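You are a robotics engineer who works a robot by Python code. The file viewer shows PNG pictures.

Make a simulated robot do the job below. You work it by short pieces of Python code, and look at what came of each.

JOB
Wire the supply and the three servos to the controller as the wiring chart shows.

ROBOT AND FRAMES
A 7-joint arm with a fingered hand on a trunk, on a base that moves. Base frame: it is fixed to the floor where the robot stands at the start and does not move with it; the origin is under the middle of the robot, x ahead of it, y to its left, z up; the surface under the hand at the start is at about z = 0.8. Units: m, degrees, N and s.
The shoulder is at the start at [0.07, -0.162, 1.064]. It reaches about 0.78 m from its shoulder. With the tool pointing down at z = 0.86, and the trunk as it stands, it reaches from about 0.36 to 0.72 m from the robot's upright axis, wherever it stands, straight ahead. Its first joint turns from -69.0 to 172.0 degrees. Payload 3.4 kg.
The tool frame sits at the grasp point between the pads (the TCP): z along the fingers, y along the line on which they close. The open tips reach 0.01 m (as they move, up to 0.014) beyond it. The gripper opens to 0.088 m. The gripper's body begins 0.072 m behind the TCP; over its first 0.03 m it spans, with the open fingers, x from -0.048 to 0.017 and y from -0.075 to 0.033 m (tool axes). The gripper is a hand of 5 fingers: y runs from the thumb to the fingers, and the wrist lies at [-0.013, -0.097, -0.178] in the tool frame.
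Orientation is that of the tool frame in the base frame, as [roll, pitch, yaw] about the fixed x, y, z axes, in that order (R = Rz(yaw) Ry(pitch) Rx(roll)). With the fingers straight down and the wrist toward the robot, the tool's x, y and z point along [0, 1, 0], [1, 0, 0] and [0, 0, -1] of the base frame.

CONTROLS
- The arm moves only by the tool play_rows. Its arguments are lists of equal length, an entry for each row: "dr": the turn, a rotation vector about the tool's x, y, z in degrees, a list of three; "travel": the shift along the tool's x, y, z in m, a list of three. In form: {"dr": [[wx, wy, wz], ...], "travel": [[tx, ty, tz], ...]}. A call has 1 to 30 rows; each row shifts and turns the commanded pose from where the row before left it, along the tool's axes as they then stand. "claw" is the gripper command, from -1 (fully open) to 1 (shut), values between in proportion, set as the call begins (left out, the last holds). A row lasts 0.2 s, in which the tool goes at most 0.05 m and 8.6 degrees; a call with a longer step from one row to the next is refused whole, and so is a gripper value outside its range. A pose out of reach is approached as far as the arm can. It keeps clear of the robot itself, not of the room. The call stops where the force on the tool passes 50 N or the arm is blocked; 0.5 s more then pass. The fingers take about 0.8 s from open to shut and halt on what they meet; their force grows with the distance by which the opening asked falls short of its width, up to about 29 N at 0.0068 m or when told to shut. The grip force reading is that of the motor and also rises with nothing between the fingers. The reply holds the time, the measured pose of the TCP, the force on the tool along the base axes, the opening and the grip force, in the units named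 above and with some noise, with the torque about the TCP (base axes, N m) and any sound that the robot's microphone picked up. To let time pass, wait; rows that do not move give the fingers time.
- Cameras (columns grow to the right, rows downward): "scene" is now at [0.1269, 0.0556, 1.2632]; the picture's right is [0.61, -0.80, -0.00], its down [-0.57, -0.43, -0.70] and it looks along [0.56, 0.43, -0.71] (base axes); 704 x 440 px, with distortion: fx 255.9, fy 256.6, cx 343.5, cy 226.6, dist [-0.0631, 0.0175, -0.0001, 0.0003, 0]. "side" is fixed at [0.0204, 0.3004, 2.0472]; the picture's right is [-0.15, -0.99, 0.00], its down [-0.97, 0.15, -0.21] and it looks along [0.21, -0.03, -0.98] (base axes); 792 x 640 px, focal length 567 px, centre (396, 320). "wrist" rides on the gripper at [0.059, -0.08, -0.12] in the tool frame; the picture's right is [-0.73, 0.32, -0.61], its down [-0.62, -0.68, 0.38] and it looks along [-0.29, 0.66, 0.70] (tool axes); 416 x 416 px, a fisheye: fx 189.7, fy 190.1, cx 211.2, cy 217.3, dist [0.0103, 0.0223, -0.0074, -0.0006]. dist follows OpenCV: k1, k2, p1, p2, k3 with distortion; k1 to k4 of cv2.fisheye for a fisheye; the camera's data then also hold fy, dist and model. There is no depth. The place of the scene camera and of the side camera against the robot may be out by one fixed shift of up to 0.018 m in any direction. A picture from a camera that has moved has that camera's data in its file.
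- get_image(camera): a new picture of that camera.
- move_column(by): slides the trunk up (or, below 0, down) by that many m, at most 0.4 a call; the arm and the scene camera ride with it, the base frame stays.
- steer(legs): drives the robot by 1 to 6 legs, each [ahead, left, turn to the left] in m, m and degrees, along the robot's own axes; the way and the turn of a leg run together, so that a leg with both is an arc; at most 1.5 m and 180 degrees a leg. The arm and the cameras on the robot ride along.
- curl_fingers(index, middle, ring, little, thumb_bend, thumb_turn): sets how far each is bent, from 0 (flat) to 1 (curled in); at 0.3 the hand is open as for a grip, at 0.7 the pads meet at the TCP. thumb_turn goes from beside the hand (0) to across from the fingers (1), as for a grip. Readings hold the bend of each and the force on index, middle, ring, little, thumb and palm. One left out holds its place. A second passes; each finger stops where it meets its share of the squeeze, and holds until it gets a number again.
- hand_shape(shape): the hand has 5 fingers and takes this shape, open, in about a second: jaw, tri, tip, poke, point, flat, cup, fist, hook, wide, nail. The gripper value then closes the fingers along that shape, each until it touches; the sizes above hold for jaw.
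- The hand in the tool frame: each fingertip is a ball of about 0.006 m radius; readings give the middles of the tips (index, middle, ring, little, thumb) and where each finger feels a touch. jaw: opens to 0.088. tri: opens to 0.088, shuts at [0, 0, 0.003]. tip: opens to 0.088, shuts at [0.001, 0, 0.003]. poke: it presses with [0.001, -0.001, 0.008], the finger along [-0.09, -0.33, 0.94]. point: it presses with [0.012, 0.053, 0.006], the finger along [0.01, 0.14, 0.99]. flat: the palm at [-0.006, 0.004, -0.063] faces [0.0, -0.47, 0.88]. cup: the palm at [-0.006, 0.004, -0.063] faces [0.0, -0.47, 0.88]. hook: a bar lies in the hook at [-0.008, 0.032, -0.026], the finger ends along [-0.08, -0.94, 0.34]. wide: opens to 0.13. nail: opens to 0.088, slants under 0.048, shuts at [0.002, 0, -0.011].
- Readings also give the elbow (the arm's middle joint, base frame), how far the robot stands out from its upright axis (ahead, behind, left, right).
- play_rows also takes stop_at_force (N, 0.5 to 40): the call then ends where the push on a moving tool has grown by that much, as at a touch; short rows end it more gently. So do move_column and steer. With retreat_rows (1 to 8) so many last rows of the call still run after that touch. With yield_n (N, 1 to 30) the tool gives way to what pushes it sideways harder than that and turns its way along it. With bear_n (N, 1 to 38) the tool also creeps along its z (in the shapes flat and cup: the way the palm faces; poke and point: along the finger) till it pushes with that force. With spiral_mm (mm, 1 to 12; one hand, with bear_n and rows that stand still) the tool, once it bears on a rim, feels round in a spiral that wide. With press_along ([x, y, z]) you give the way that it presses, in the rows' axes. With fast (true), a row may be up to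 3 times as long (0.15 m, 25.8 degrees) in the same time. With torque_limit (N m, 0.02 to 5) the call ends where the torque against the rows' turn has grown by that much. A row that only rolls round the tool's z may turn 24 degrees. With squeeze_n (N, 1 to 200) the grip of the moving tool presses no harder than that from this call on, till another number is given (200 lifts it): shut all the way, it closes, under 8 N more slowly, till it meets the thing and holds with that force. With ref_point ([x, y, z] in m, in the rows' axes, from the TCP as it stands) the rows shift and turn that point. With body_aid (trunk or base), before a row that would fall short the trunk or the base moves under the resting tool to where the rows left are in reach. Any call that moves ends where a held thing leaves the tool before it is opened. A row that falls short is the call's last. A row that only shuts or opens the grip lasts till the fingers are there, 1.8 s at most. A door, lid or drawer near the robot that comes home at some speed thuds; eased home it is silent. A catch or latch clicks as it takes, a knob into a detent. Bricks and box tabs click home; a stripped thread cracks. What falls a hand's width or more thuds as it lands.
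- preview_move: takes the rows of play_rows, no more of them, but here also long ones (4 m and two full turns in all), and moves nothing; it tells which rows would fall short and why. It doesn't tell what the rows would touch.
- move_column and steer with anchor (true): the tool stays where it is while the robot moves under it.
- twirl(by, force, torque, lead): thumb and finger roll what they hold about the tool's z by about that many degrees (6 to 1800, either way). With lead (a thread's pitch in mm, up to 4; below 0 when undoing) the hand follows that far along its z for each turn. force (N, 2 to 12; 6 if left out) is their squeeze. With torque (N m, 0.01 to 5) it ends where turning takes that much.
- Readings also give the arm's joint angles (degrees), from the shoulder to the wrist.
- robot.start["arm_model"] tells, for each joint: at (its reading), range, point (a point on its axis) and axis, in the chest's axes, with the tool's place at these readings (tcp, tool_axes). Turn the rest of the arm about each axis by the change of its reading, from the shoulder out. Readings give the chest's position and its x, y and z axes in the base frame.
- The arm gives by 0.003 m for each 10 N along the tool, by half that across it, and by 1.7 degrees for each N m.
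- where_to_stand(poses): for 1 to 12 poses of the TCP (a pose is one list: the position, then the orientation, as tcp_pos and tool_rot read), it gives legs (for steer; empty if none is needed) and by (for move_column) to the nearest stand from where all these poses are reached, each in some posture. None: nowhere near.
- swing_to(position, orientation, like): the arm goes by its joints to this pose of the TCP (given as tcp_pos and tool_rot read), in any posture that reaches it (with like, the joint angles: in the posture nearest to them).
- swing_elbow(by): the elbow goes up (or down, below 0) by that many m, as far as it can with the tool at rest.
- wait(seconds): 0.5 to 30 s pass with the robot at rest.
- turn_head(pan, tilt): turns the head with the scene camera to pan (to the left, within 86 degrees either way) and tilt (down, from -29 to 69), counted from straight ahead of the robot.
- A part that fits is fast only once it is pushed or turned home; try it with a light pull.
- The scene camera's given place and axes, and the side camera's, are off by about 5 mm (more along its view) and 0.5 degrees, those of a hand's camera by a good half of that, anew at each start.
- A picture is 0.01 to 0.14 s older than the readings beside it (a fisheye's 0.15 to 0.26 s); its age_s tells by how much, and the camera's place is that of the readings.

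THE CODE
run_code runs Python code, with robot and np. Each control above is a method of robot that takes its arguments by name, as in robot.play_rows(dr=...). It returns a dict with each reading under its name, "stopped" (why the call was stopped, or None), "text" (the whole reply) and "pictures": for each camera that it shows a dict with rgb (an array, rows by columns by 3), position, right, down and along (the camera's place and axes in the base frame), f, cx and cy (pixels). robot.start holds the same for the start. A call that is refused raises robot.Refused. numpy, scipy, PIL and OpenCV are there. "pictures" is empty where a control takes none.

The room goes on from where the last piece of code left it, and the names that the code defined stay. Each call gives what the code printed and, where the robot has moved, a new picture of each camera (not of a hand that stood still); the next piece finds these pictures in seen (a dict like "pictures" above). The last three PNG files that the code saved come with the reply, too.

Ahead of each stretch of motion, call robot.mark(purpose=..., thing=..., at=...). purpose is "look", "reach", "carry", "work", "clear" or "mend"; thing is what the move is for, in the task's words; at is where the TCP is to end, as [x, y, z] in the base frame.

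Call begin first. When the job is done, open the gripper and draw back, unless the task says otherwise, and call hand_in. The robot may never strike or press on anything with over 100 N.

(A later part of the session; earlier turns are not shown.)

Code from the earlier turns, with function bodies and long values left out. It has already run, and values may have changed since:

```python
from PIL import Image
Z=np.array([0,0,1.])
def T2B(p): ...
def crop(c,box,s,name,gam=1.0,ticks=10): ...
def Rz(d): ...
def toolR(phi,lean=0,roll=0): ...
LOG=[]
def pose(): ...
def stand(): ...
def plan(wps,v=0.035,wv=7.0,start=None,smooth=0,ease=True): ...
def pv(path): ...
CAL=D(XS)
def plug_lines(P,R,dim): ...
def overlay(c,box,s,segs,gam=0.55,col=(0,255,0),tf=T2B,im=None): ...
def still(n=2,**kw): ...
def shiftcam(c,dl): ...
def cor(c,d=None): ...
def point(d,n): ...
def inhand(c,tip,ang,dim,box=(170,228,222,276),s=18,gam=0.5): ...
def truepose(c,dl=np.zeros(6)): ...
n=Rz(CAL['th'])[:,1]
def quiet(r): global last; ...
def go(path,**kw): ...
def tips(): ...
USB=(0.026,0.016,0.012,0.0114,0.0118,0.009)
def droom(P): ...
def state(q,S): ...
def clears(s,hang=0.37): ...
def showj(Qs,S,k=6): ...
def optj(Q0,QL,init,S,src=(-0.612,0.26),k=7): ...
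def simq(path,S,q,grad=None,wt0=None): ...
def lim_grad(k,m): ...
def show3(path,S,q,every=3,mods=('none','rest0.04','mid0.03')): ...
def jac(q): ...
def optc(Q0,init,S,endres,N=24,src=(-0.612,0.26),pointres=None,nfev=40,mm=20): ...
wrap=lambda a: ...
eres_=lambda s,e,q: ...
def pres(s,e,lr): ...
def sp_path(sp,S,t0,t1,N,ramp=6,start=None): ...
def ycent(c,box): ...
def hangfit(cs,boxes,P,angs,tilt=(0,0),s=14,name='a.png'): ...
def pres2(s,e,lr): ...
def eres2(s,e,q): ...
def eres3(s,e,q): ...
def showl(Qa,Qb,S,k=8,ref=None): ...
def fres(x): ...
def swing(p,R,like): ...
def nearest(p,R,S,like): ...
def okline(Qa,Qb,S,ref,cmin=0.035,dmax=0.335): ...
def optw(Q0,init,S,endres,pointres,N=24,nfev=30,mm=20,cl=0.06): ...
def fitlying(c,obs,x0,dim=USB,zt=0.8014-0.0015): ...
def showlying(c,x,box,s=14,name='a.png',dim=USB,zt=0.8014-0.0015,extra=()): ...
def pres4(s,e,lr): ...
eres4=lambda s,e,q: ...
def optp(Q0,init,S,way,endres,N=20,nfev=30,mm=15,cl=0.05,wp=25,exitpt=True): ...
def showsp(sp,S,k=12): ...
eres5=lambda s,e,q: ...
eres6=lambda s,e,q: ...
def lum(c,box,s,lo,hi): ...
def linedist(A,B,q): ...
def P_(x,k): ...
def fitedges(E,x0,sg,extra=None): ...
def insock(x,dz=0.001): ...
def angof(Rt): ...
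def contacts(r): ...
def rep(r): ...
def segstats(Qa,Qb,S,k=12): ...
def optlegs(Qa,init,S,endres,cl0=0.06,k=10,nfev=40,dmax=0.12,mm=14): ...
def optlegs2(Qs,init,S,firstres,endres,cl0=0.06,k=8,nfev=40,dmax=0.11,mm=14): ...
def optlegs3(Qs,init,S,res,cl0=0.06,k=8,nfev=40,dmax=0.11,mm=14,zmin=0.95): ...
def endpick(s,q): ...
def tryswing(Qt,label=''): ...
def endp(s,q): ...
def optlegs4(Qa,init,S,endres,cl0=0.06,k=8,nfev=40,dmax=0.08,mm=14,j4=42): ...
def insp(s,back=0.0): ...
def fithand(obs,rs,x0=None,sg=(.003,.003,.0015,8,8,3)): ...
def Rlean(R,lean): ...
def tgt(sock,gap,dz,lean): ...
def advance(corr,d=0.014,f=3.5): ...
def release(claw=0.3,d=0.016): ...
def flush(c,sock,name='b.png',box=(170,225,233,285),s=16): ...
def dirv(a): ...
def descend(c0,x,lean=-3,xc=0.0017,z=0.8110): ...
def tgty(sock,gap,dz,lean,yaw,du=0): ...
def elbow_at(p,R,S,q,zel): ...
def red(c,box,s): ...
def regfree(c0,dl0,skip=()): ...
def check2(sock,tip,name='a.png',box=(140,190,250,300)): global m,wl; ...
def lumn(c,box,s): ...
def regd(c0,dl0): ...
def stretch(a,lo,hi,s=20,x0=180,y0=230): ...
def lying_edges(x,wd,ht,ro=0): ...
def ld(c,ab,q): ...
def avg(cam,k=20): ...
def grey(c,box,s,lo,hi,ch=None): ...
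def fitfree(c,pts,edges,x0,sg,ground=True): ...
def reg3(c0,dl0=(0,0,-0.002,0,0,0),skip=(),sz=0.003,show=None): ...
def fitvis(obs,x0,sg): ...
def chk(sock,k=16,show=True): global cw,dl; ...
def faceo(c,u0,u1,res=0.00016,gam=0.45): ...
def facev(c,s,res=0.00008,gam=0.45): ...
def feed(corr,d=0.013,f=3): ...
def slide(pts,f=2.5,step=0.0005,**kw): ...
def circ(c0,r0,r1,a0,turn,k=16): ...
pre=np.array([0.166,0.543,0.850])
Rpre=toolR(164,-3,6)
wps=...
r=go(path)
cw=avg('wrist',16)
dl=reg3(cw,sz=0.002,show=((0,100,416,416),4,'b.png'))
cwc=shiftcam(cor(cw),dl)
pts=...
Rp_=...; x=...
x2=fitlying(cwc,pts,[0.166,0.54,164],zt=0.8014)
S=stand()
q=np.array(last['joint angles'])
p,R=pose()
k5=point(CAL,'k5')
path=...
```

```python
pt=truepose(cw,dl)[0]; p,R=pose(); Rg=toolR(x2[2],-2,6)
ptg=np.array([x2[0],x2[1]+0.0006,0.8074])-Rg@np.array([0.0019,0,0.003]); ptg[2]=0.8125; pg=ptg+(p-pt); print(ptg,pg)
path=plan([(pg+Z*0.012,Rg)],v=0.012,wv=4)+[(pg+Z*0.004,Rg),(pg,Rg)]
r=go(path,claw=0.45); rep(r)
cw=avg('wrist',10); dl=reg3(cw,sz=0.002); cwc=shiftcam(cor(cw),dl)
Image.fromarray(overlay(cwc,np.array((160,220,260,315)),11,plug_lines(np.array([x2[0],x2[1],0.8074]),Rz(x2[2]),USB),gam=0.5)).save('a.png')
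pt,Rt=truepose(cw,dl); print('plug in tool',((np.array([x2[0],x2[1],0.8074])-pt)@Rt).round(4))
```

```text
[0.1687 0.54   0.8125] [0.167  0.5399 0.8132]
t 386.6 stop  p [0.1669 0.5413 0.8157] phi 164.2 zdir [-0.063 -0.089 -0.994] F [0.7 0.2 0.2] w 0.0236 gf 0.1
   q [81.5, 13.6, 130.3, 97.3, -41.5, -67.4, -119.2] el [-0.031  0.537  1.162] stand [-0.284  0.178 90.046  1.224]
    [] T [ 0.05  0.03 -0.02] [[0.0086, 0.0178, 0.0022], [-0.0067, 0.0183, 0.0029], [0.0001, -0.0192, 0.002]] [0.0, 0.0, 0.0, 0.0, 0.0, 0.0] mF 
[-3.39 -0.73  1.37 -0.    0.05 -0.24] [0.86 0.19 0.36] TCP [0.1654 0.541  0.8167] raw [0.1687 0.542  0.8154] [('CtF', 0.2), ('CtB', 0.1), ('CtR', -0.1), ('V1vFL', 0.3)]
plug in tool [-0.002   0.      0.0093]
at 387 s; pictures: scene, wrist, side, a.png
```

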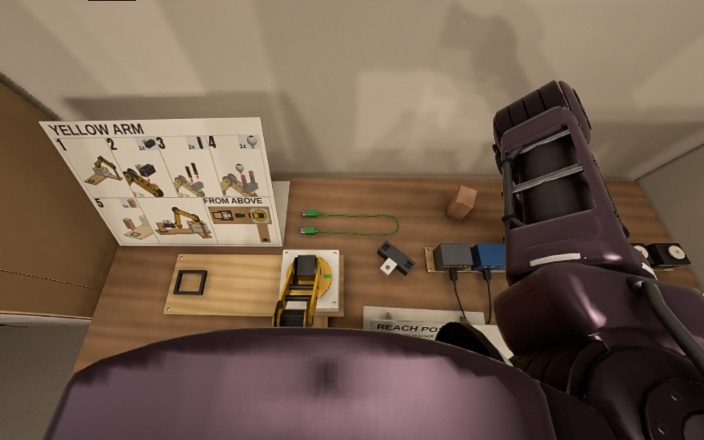

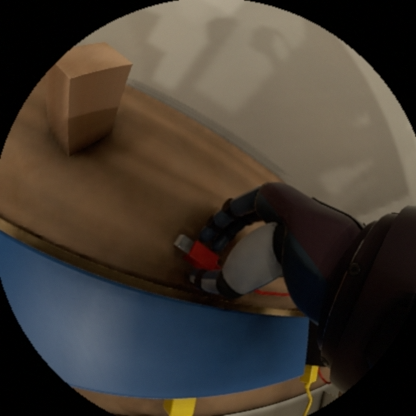

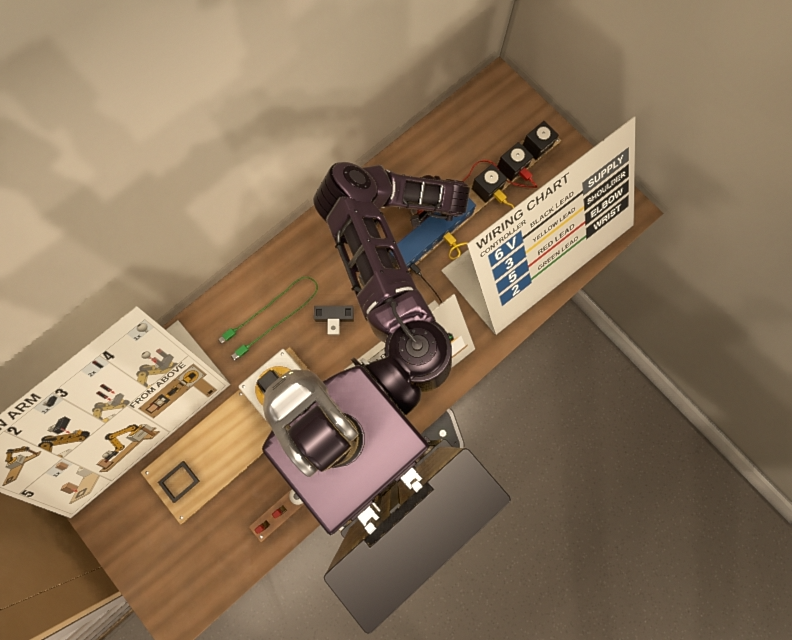

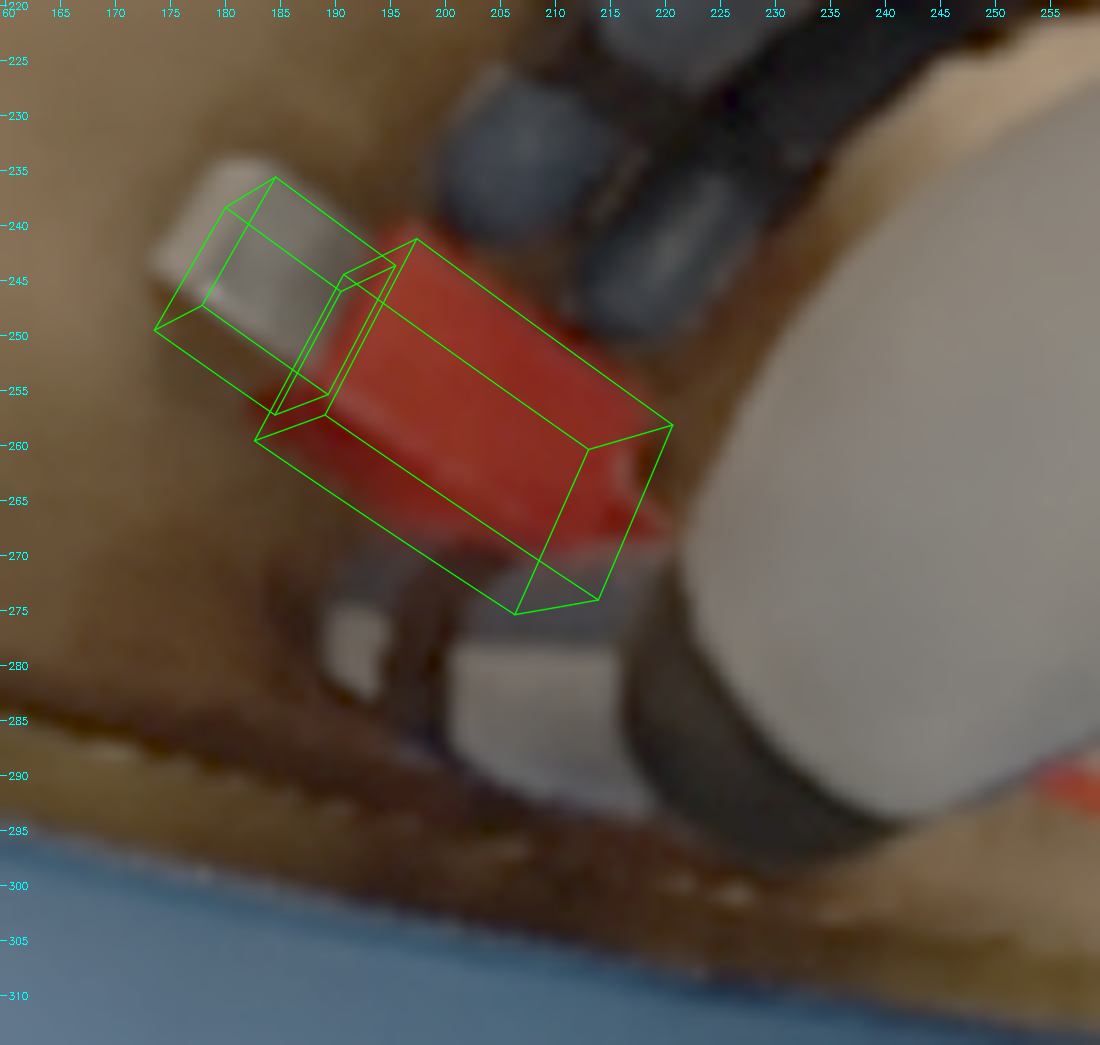

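```python
obs=[(('b',1,-1,1),(196.8,239)),(('b',1,1,1),(188.5,254.5)),(('b',-1,-1,1),(218.7,255))]
for dz in (0,0.001):
    c_=shiftcam(cor(cw),np.array([0,dl[1],dl[2]-0.001+dz,0,0,0])); x3=fitlying(c_,obs,x2,zt=0.8014); pt,Rt=truepose(cw,np.array([0,dl[1],dl[2]-0.001+dz,0,0,0]))
    print(pt.round(4),'plug in tool',((np.array([x3[0],x3[1],0.8074])-pt)@Rt).round(4))
```

```text
plug [  0.1683   0.5416 165.5316] res [-0.5 -0.5 -0.4  0.2  1.2  0.3]
[0.1687 0.5413 0.8158] plug in tool [0.0001 0.001  0.0083]
plug [  0.1688   0.542  165.4915] res [-0.5 -0.4 -0.3  0.1  1.   0.3]
[0.1687 0.5413 0.8168] plug in tool [-0.0003  0.0016  0.0093]
at 387 s; pictures: none, as the robot has not moved
```

```python
p,R=pose(); p1=p-Z*0.0034-R[:,0]*0.0018+R[:,1]*0.0005
r=go([(p,R),((p+p1)/2,R),(p1,R)]); 
r=still(3,claw=1,squeeze_n=12); rep(r); tips()
cw=avg('wrist',12)
tip=np.array([0.026,0,0.004]); ang=np.array([0,-2,-6])
Image.fromarray(np.hstack([crop(cw,(168,225,225,278),16,None,gam=0.5,ticks=5),inhand(cw,tip,ang,USB,box=(168,225,225,278),s=16,gam=0.5)])).save('a.png')
```

```text
t 387.3 stop  p [0.1696 0.5415 0.8117] phi 164.2 zdir [-0.064 -0.087 -0.994] F [-0.5  0.7  1.3] w 0.0238 gf 0.0
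   q [80.9, 13.9, 130.5, 96.4, -41.4, -67.2, -118.9] el [-0.029  0.537  1.159] stand [-0.284  0.178 90.05   1.224]
t 389.0 stop None p [0.1701 0.5402 0.8119] phi 164.2 zdir [-0.064 -0.087 -0.994] F [-0.4 -0.5  0.1] w 0.0123 gf 12.0
   q [80.9, 13.9, 130.5, 96.4, -41.3, -67.1, -119.0] el [-0.03   0.532  1.162] stand [-0.284  0.178 90.046  1.224]
    [] T [-0.02 -0.03  0.01] [[0.0086, 0.0122, 0.0033], [-0.007, 0.0116, 0.0032], [0.0004, -0.0118, 0.0024]] [5.5, 5.0, 0.0, 0.0, 10.5, 0.0] mF [ 0.1 -0.   0.8]
   tips [0.0086, 0.0122, 0.0033] [0.0004, -0.0118, 0.0024] touch [[0.0082, 0.0081, 0.0036], [-0.0071, 0.0083, 0.0035], None, None, [0.0001, -0.0081, 0.0013]] [5.5, 5.0, 0.0, 0.0, 10.5, 0.0]
at 389 s; pictures: scene, wrist, side, a.png
```

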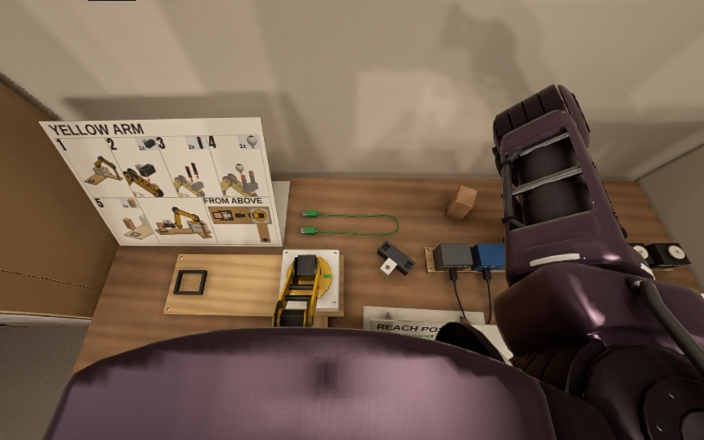

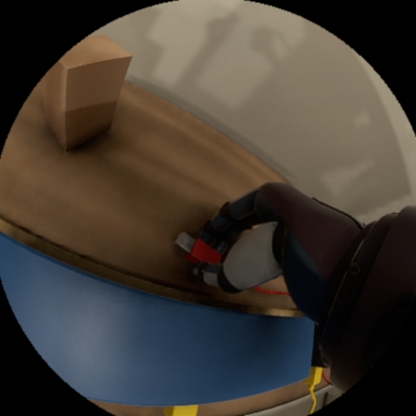

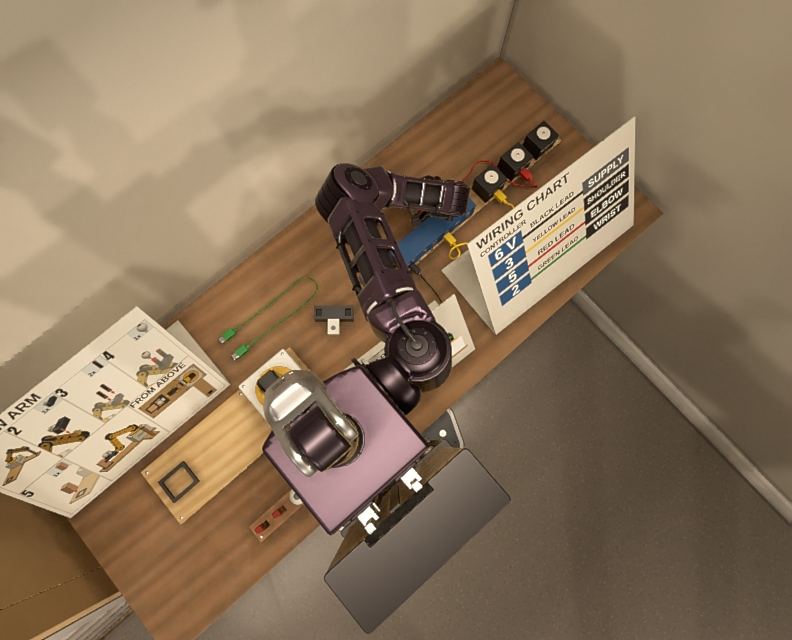

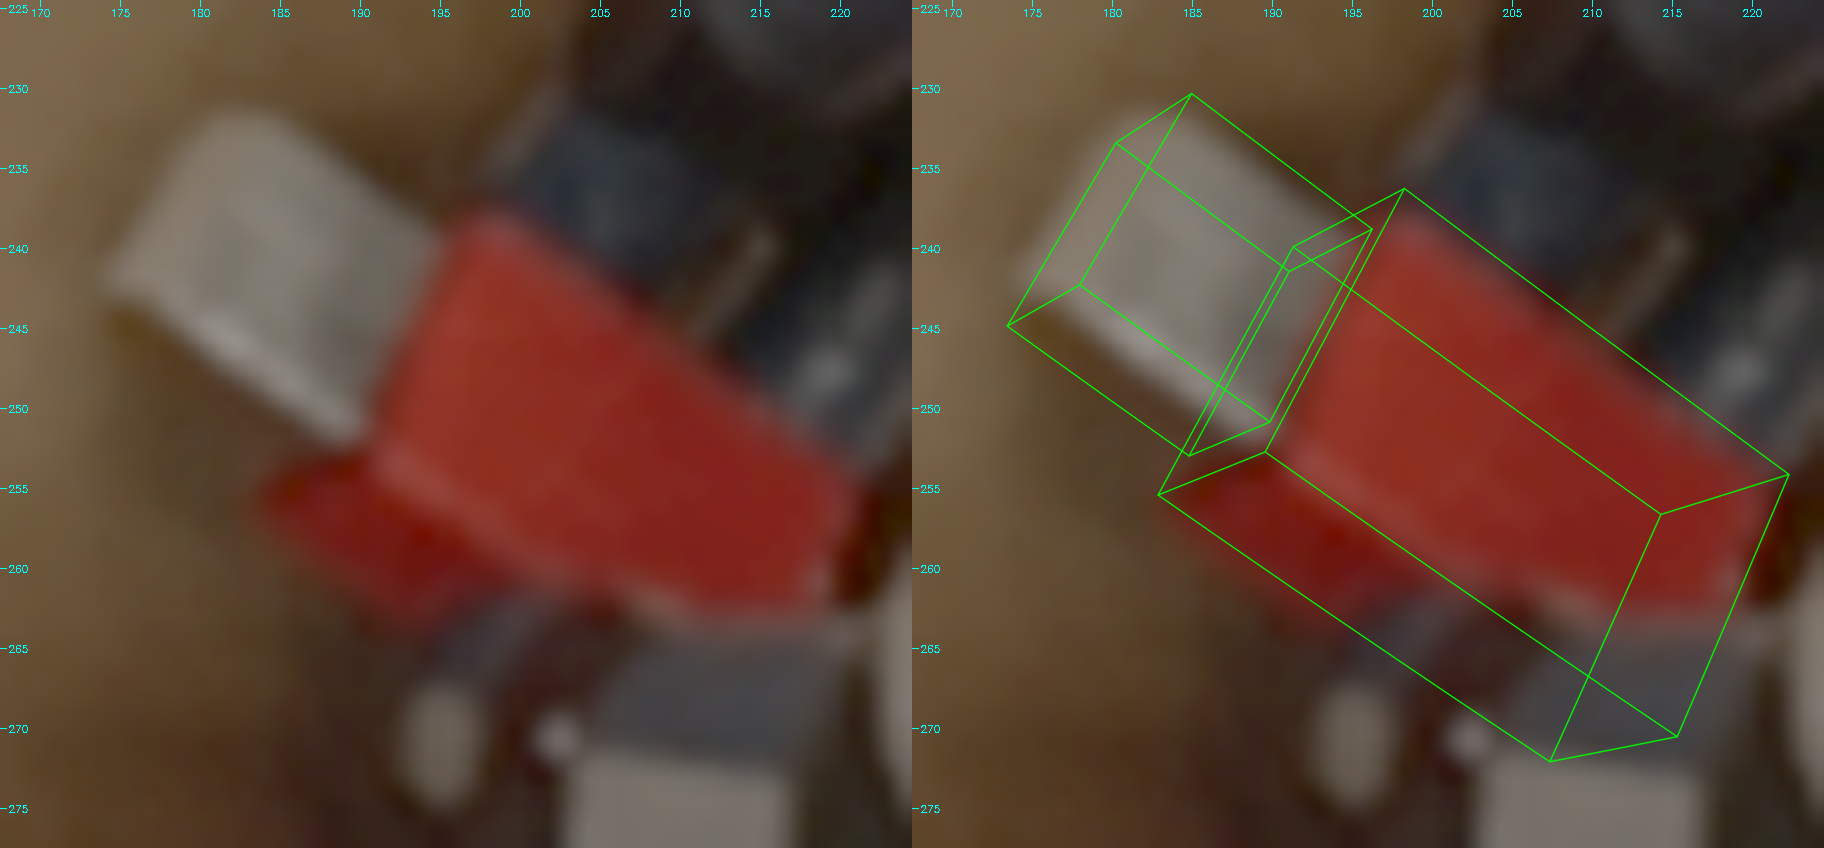

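```python
S=stand(); q=np.array(last['joint angles']); p,R=pose()
def carry(top=(0.305,0.445,1.07),ltop=10,rtop=0):
    wps=[(p+[0.004,0.003,0.06],R),(np.array([0.235,0.53,0.955]),toolR(148,3,3)),(np.array([0.30,0.49,1.05]),toolR(115,8,rtop)),(np.array(top),toolR(96,ltop,rtop)),(np.array([0.265,0.428,0.99]),toolR(90,12,3)),(np.array([0.230,0.422,0.895]),toolR(90,10,6))]
    return plan(wps,v=0.028,wv=6,smooth=8)
path=carry(); print(len(path))
show3(path,S,q,2,('none',)); pv(path)
v2r=point(CAL,'v2')-n*0.026
print([round(float(np.linalg.norm(a-b[:,0]*0.011-v2r)),3) for a,b in path])
```

```text
23
none min room 0.035 self 0.136 lead 0.048 0.107 at [19 13 21 14] margin 11 at 2 err 0.000 end [ 89.   9. 120. 113. -58. -34. -51.] [-0.05  0.55  1.2 ]
     0 [0.17 0.54 0.83] [  83.   14.  129.   98.  -43.  -68. -119.] [-0.03  0.54  1.17] [0.069 0.165 1.    1.   ]
     2 [0.18 0.54 0.88] [  90.   13.  123.  104.  -49.  -70. -116.] [-0.03  0.54  1.21] [0.057 0.166 0.161 0.108]
     4 [0.21 0.53 0.93] [  95.   14.  118.  106.  -51.  -66. -110.] [-0.03  0.54  1.24] [0.063 0.158 0.159 0.108]
     6 [0.24 0.52 0.97] [ 100.   13.  112.  108.  -53.  -61. -102.] [-0.03  0.54  1.27] [0.084 0.151 0.159 0.108]
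     8 [0.27 0.51 1.  ] [104.  13. 108. 108. -58. -54. -91.] [-0.03  0.54  1.29] [0.093 0.144 0.153 0.107]
     10 [0.29 0.5  1.04] [107.  12. 104. 106. -66. -46. -77.] [-0.03  0.53  1.31] [0.107 0.139 0.124 0.107]
     12 [0.3  0.47 1.06] [109.  12. 102. 106. -76. -40. -61.] [-0.03  0.53  1.32] [0.091 0.136 0.093 0.107]
     14 [0.3  0.44 1.06] [108.  11. 100. 107. -86. -37. -45.] [-0.04  0.53  1.31] [0.067 0.136 0.063 0.107]
     16 [0.28 0.43 1.01] [103.  10. 106. 111. -81. -34. -43.] [-0.04  0.54  1.28] [0.043 0.139 0.074 0.107]
     18 [0.25 0.43 0.96] [ 98.  10. 113. 113. -72. -32. -46.] [-0.05  0.55  1.25] [0.041 0.145 0.07  0.107]
     20 [0.23 0.42 0.91] [ 91.   9. 118. 113. -60. -34. -51.] [-0.05  0.55  1.21] [0.037 0.155 0.05  0.107]
every row is in reach
fingertips at the last pose, as now bent (base frame): [[0.492, 0.027, 0.889], [0.479, 0.019, 0.892], [0.469, 0.027, 0.95], [0.463, 0.023, 0.957], [0.473, 0.043, 0.894]]
[0.245, 0.244, 0.244, 0.24, 0.231, 0.225, 0.222, 0.221, 0.223, 0.226, 0.232, 0.24, 0.246, 0.25, 0.254, 0.252, 0.235, 0.221, 0.208, 0.196, 0.187, 0.182, 0.181]
at 389 s; pictures: scene, wrist, side
```

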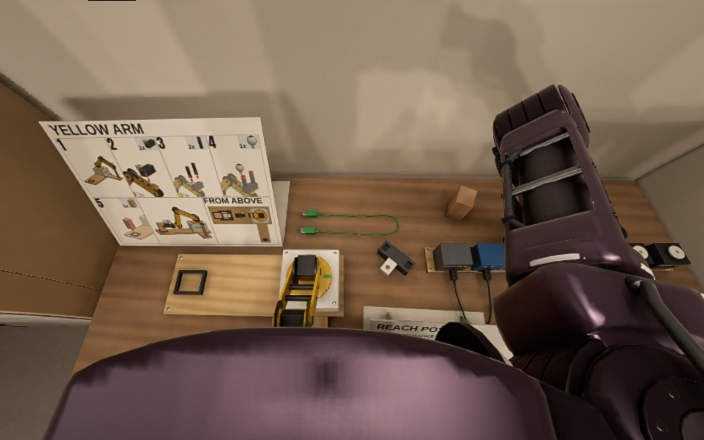

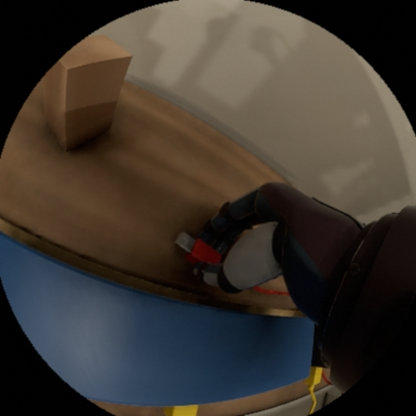

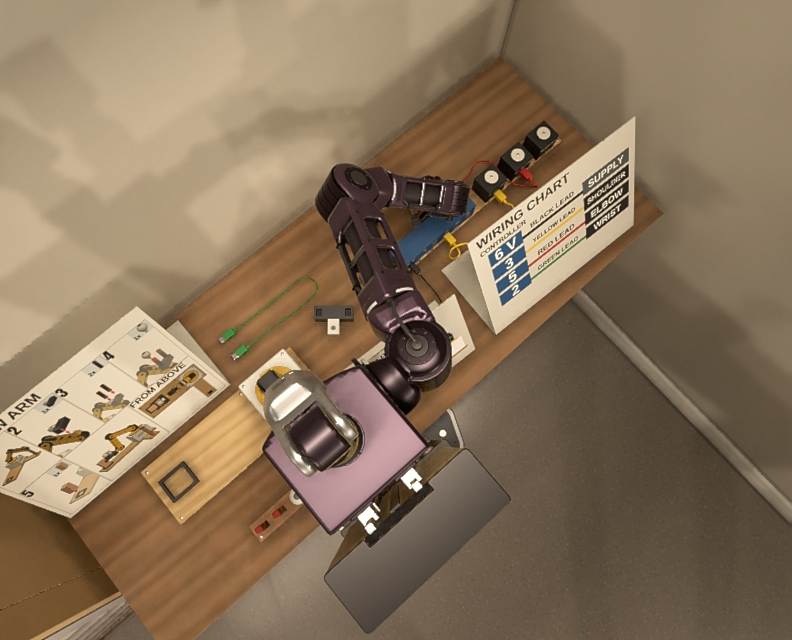

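```python
wps=[(p+[0.004,0.003,0.06],R),(np.array([0.235,0.53,0.955]),toolR(148,3,3)),(np.array([0.30,0.49,1.06]),toolR(115,8,0)),(np.array([0.30,0.432,1.08]),toolR(94,8,0))]
path=plan(wps,v=0.026,wv=6,smooth=8); show3(path,S,q,0,('none',))
robot.mark(purpose="carry",thing="red lead's other plug to controller port 5",at=T2B(k5-n*0.015+Z*0.004).tolist())
r=go(path); rep(r)
cd=avg('side',6); crop(cd,(430,120,590,260),9,'a.png',gam=0.7)
cw=avg('wrist',10); crop(cw,(60,180,330,416),5,'b.png',gam=0.55)
```

```text
none min room 0.057 self 0.134 lead 0.048 0.107 at [ 3 15 16 16] margin 11 at 2 err 0.000 end [110.  12.  97. 109. -86. -39. -45.] [-0.04  0.53  1.32]
t 392.8 stop  p [0.2974 0.4334 1.0804] phi 93.6 zdir [ 0.014 -0.139 -0.99 ] F [0.2 0.7 0. ] w 0.0122 gf 12.1
   q [110.8, 10.5, 97.0, 109.9, -86.6, -38.8, -44.5] el [-0.042  0.528  1.325] stand [-0.283  0.178 90.05   1.224]
    [] T [ 0.02 -0.    0.  ] [[0.0077, 0.0111, 0.0033], [-0.007, 0.0116, 0.0032], [0.0004, -0.0118, 0.0024]] [5.1, 5.4, 0.0, 0.1, 10.5, 0.0] mF
at 393 s; pictures: scene, wrist, side, a.png, b.png
```

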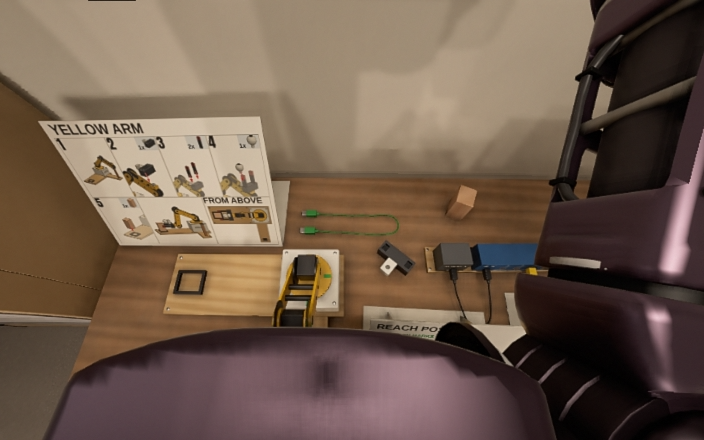

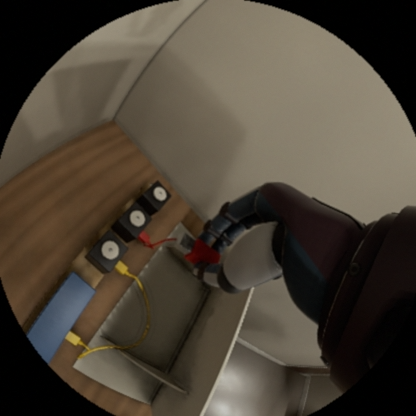

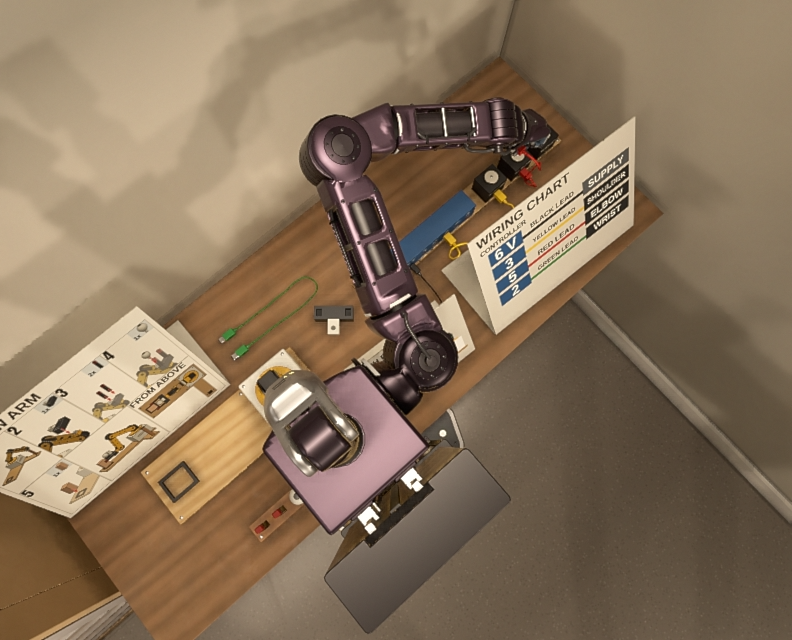

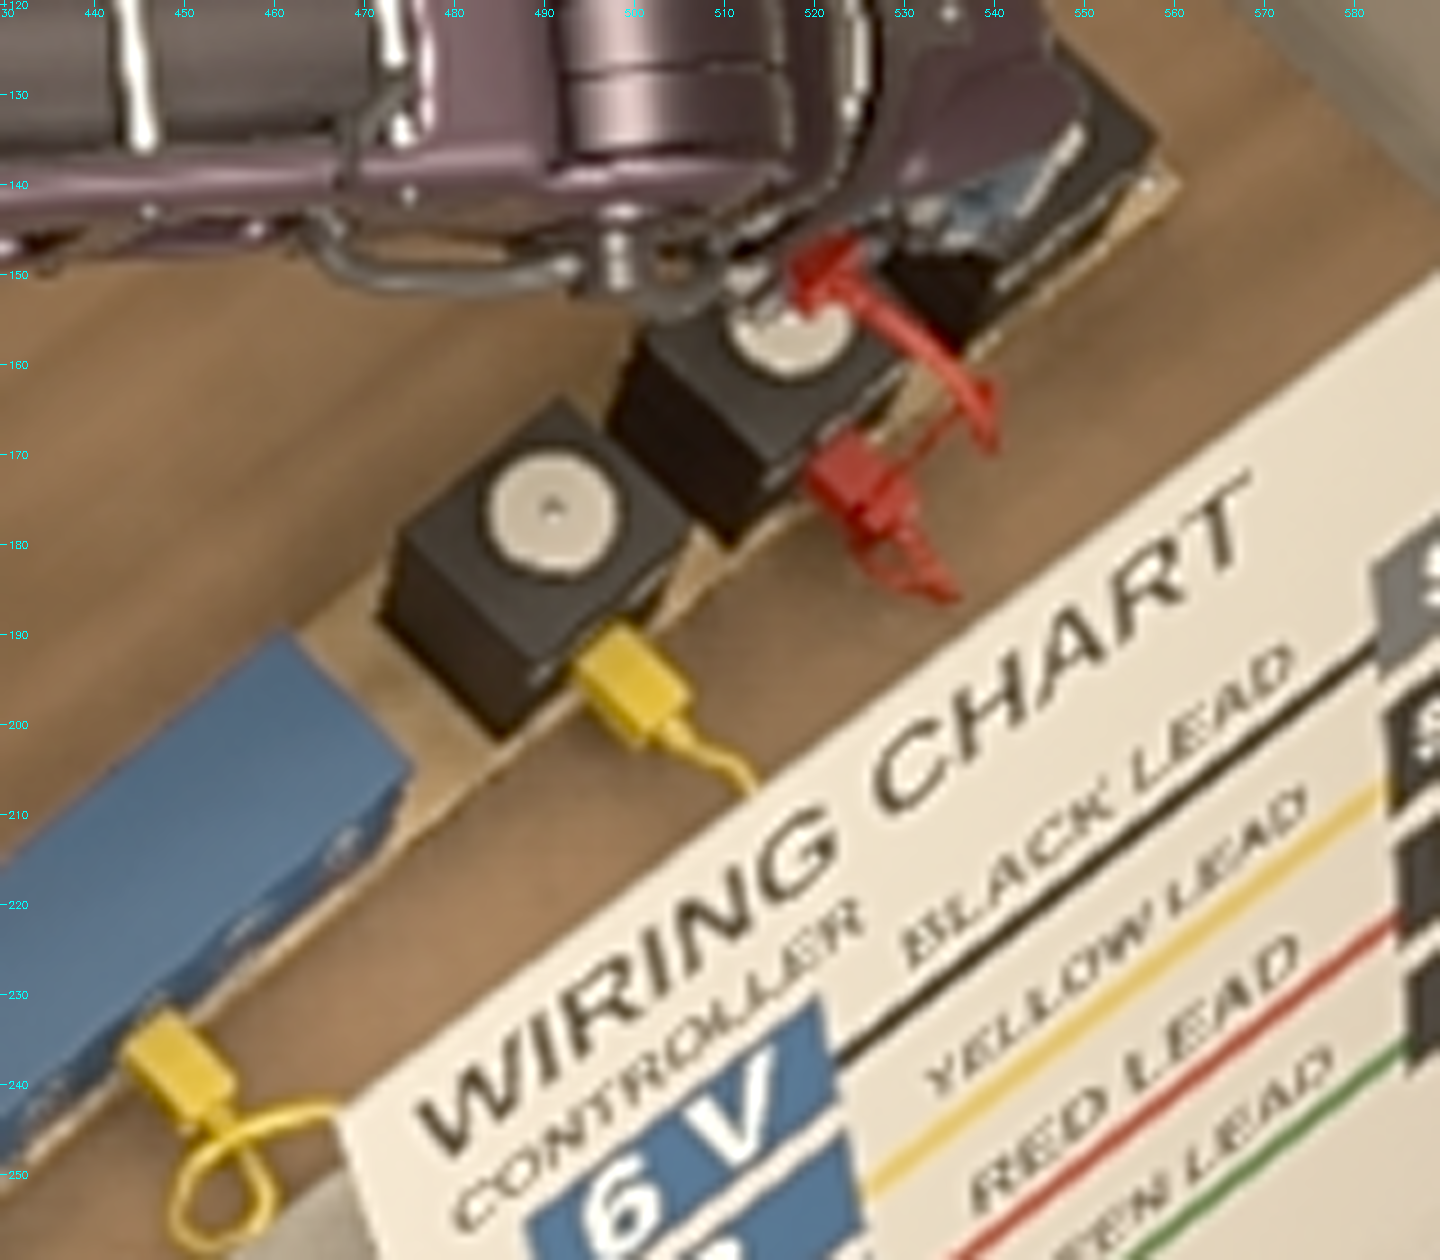

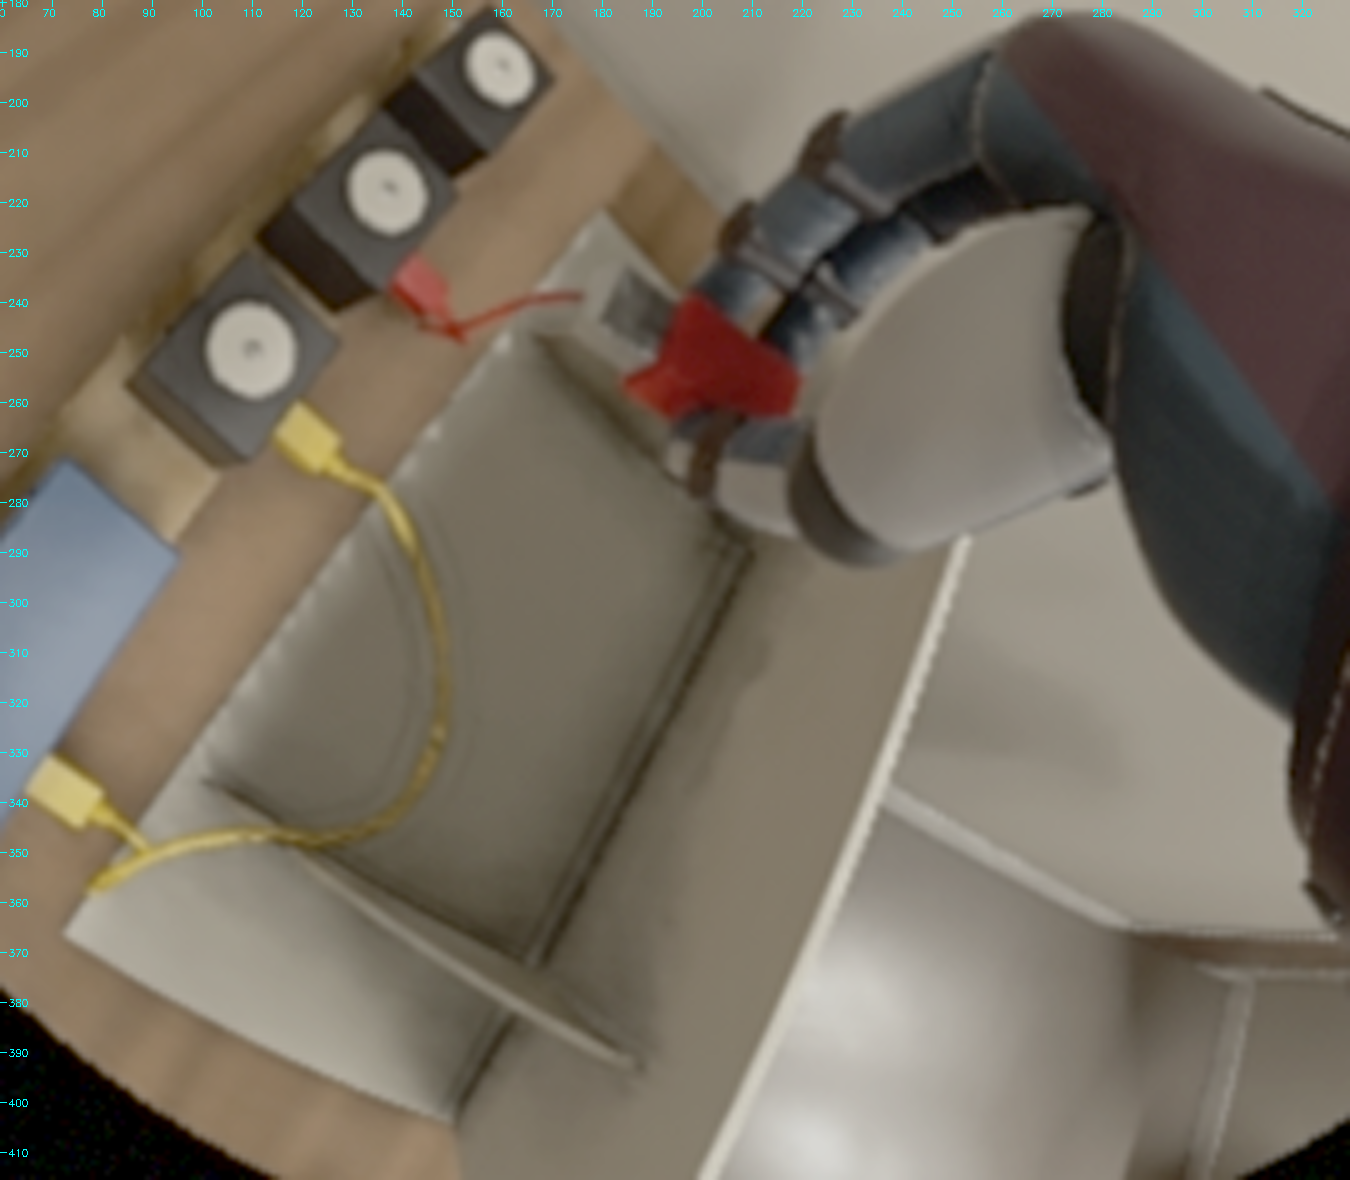

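```python
S=stand(); q=np.array(last['joint angles']); p,R=pose()
wps=[(np.array([0.268,0.424,0.985]),toolR(90,12,3)),(np.array([0.226,0.421,0.878]),toolR(90,9,5))]
path=plan(wps,v=0.02,wv=5,smooth=8); show3(path,S,q,3,('none',))
r=go(path); rep(r)
cd=avg('side',6); crop(cd,(430,140,560,260),9,'b.png',gam=0.7)
cw=avg('wrist',24); dl=reg3(cw,sz=0.002)
Image.fromarray(np.hstack([crop(cw,(168,225,225,278),16,None,gam=0.5,ticks=5),inhand(cw,tip,ang,USB,box=(168,225,225,278),s=16,gam=0.5)])).save('a.png')
```

```text
none min room 0.032 self 0.132 lead 0.042 0.107 at [11  0 11  0] margin 26 at 11 err 0.000 end [ 85.   7. 121. 113. -51. -35. -53.] [-0.06  0.55  1.18]
     0 [0.29 0.43 1.07] [110.  11.  98. 110. -85. -38. -45.] [-0.04  0.53  1.32] [0.061 0.132 0.049 0.107]
     3 [0.28 0.43 1.02] [104.  10. 105. 112. -80. -35. -45.] [-0.04  0.54  1.29] [0.037 0.139 0.068 0.107]
     6 [0.26 0.42 0.96] [ 97.  10. 112. 113. -71. -33. -48.] [-0.04  0.55  1.25] [0.038 0.147 0.073 0.107]
     9 [0.24 0.42 0.91] [ 89.   8. 118. 113. -57. -34. -52.] [-0.05  0.55  1.21] [0.036 0.156 0.051 0.107]
t 395.9 stop  p [0.2256 0.4193 0.8782] phi 91.2 zdir [-0.084 -0.159 -0.984] F [0.5 0.3 0.2] w 0.0127 gf 11.7
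   q [85.3, 7.2, 120.5, 113.5, -51.3, -35.9, -53.4] el [-0.064  0.549  1.18 ] stand [-0.283  0.178 90.046  1.221]
    [] T [ 0.02 -0.01  0.01] [[0.0071, 0.0121, 0.0025], [-0.0059, 0.0116, 0.0032], [0.0012, -0.0122, 0.0014]] [5.5, 5.2, 0.0, 0.1, 10.8, 0.1] mF 
[-1.97  1.03  0.07 -0.03  0.03 -0.1 ] [0.3  0.31 0.45] TCP [0.226  0.4206 0.8768] raw [0.2281 0.4197 0.8768] [('CtF', -0.1), ('CtR', 0.4), ('V1tF', -0.2), ('V1tB', 0.1), ('V1tL', -0.0), ('V1tR', -0.5), ('V1vFL', -0.5), ('V1vBL', 0.3), ('V1bL', -0.1), ('V2tF', 0.0), ('V2tB', -0.1), ('V2tL', 0.5), ('V2tR', -0.7), ('V2vFL', -0.5), ('V2vBL', 0.0), ('V3tF', 0.1), ('V3tB', -0.2), ('V3tL', 0.7), ('V3tR', -0.6), ('V3vBL', 0.2)]
at 396 s; pictures: scene, wrist, side, b.png, a.png
```

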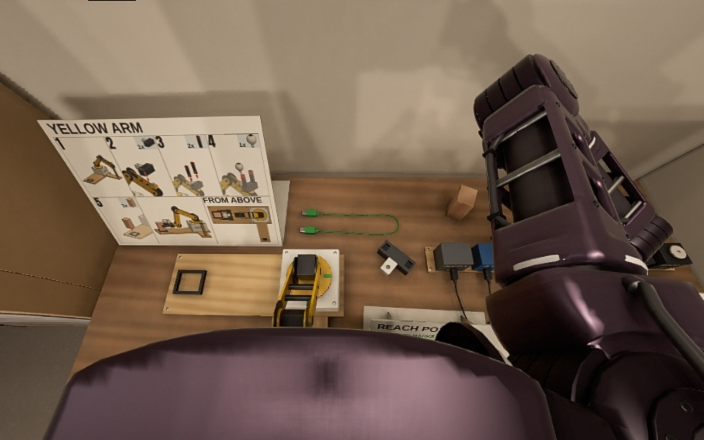

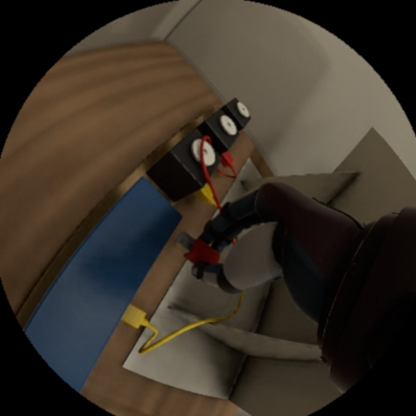

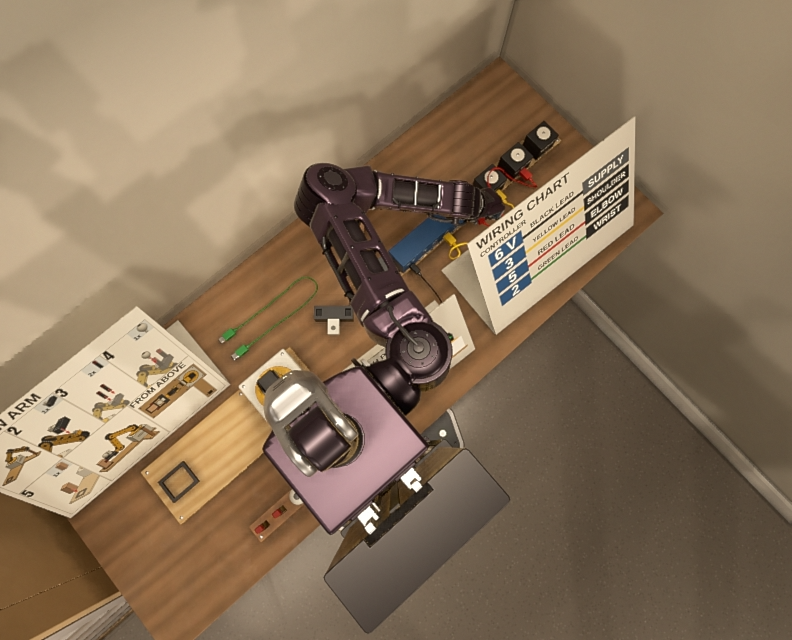

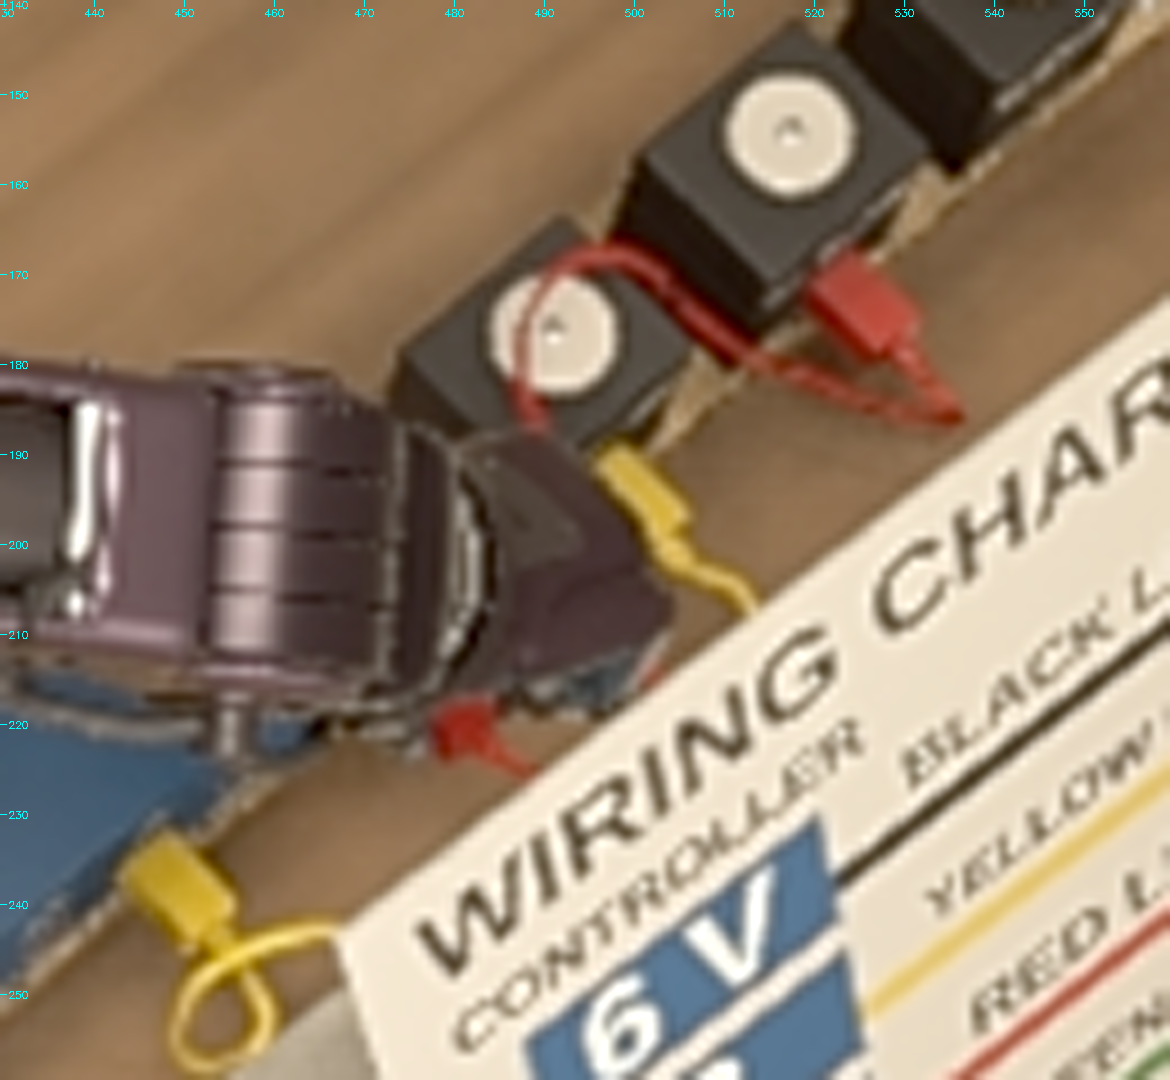

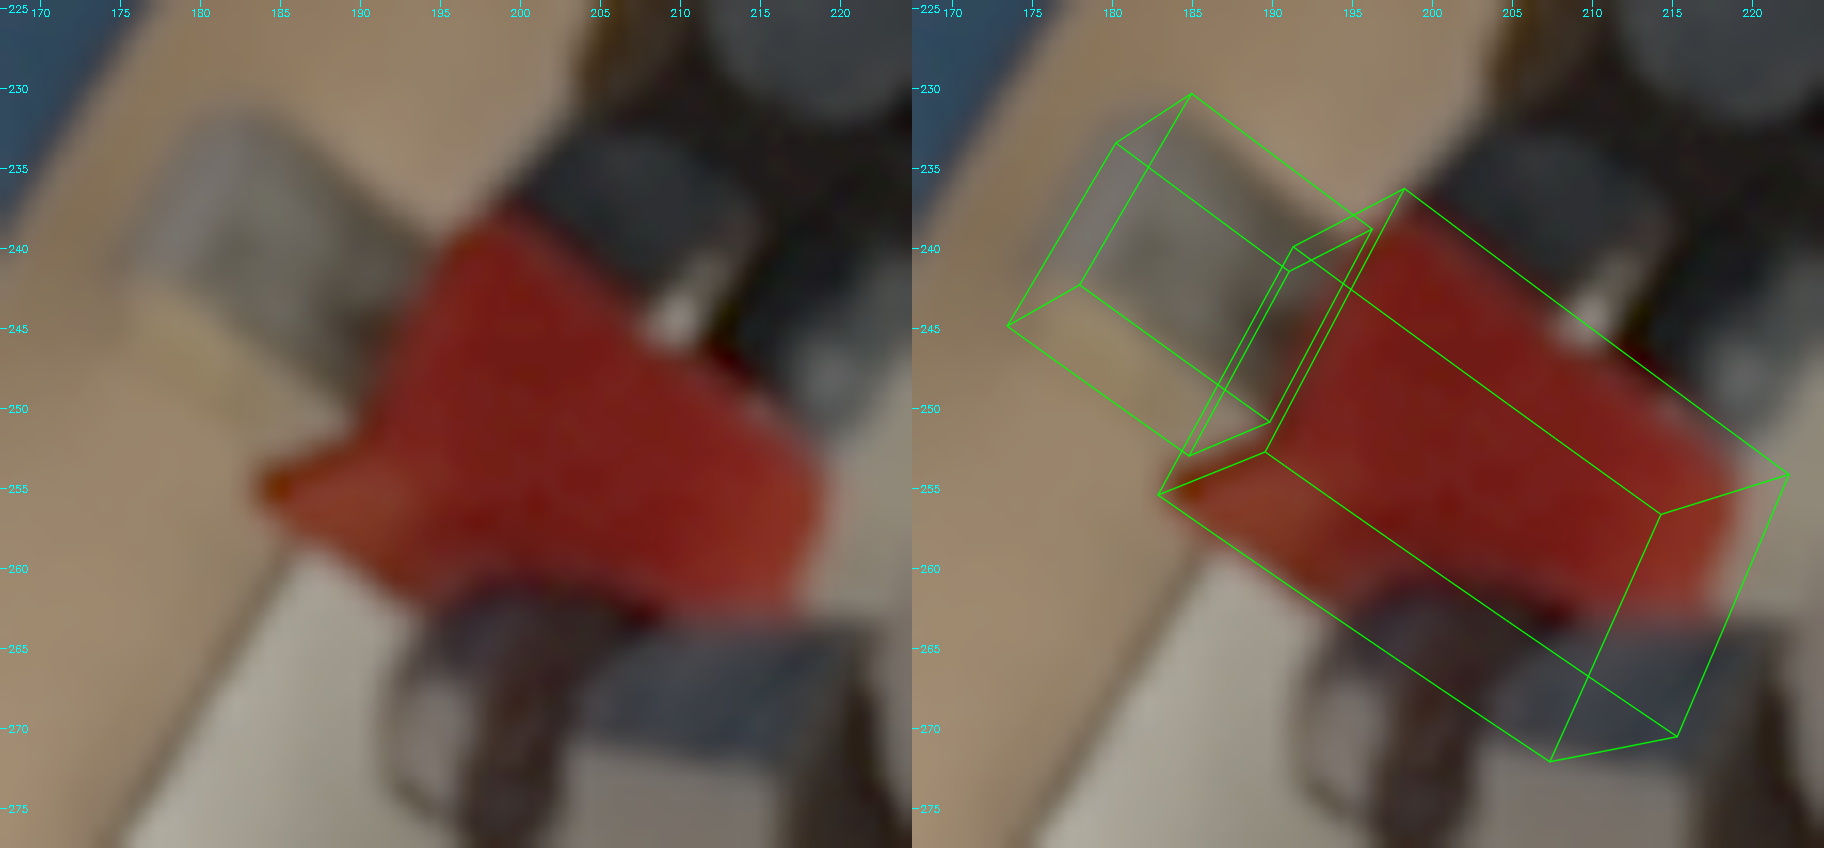

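```python
obs=[(('b',1,-1,1),(198.3,236.5)),(('b',-1,-1,1),(220,253)),(('b',1,1,-1),(182.7,255)),(('t',1,-1,1),(184.3,230.7)),(('t',1,-1,-1),(179.5,232.5)),(('t',1,1,1),(178,242.2)),(('t',1,1,-1),(173.5,243.3)),(('t',-1,1,1),(190,251)),(('t',-1,-1,1),(195.5,239.3))]
tip,ang=fithand(obs,LOG[-3:],x0=np.array([0.026,-0.0005,0.004,0,-2,-6]),sg=(.003,.003,.002,8,8,5))
fitvis(obs,np.array([0.026,0,0.004,0,0,0]),np.array([.004,.004,.004,15,15,15]))
a_=cw['f32']; bl=np.ascontiguousarray((a_[...,2]/(a_[...,0]+1))[225:278,168:225])
Image.fromarray(np.hstack([stretch(bl,0.3,1.1,16,168,225),inhand(cw,tip,ang,USB,box=(168,225,225,278),s=16,gam=0.6)])).save('a.png')
Image.fromarray(grey(cw,(168,225,225,278),20,20,100)).save('b.png')
print([ (l['clock'],[l['touch'][i] for i in (0,1,4)]) for l in LOG[-3:]])
```

```text
tip [ 0.0264 -0.0002  0.0036] ang [-1.9  2.5 -6.5] +- [0.3 0.6 1.  1.  1.5 1.9] res [-0.4 -0.3  0.6  0.8 -0.7 -0.2  0.7 -0.5  0.   0.2  0.2  0.2 -0.6  1.1 -0.3 -0.1  0.3 -0.6] [ 0.7 -0.9]
vis tip [0.0256 0.0013 0.0059] ang [-2.4  2.3 -7.5] +- [0.5 1.  1.5 1.  1.4 1.8] res [-0.5 -0.3  0.3  0.3 -0.5 -0.5  0.7 -0.3  0.3  0.2  0.3  0.4 -0.2  1.1 -0.4 -0.2  0.2 -0.7]
[(389.0, [[0.0082, 0.0081, 0.0036], [-0.0071, 0.0083, 0.0035], [0.0001, -0.0081, 0.0013]]), (392.8, [[0.0084, 0.0076, 0.0024], [-0.0071, 0.0083, 0.0027], [0.0005, -0.0085, 0.0024]]), (395.9, [[0.0079, 0.0082, 0.003], [-0.0051, 0.0084, 0.0027], [0.0015, -0.0071, 0.002]])]
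at 396 s; pictures: a.png, b.png
```

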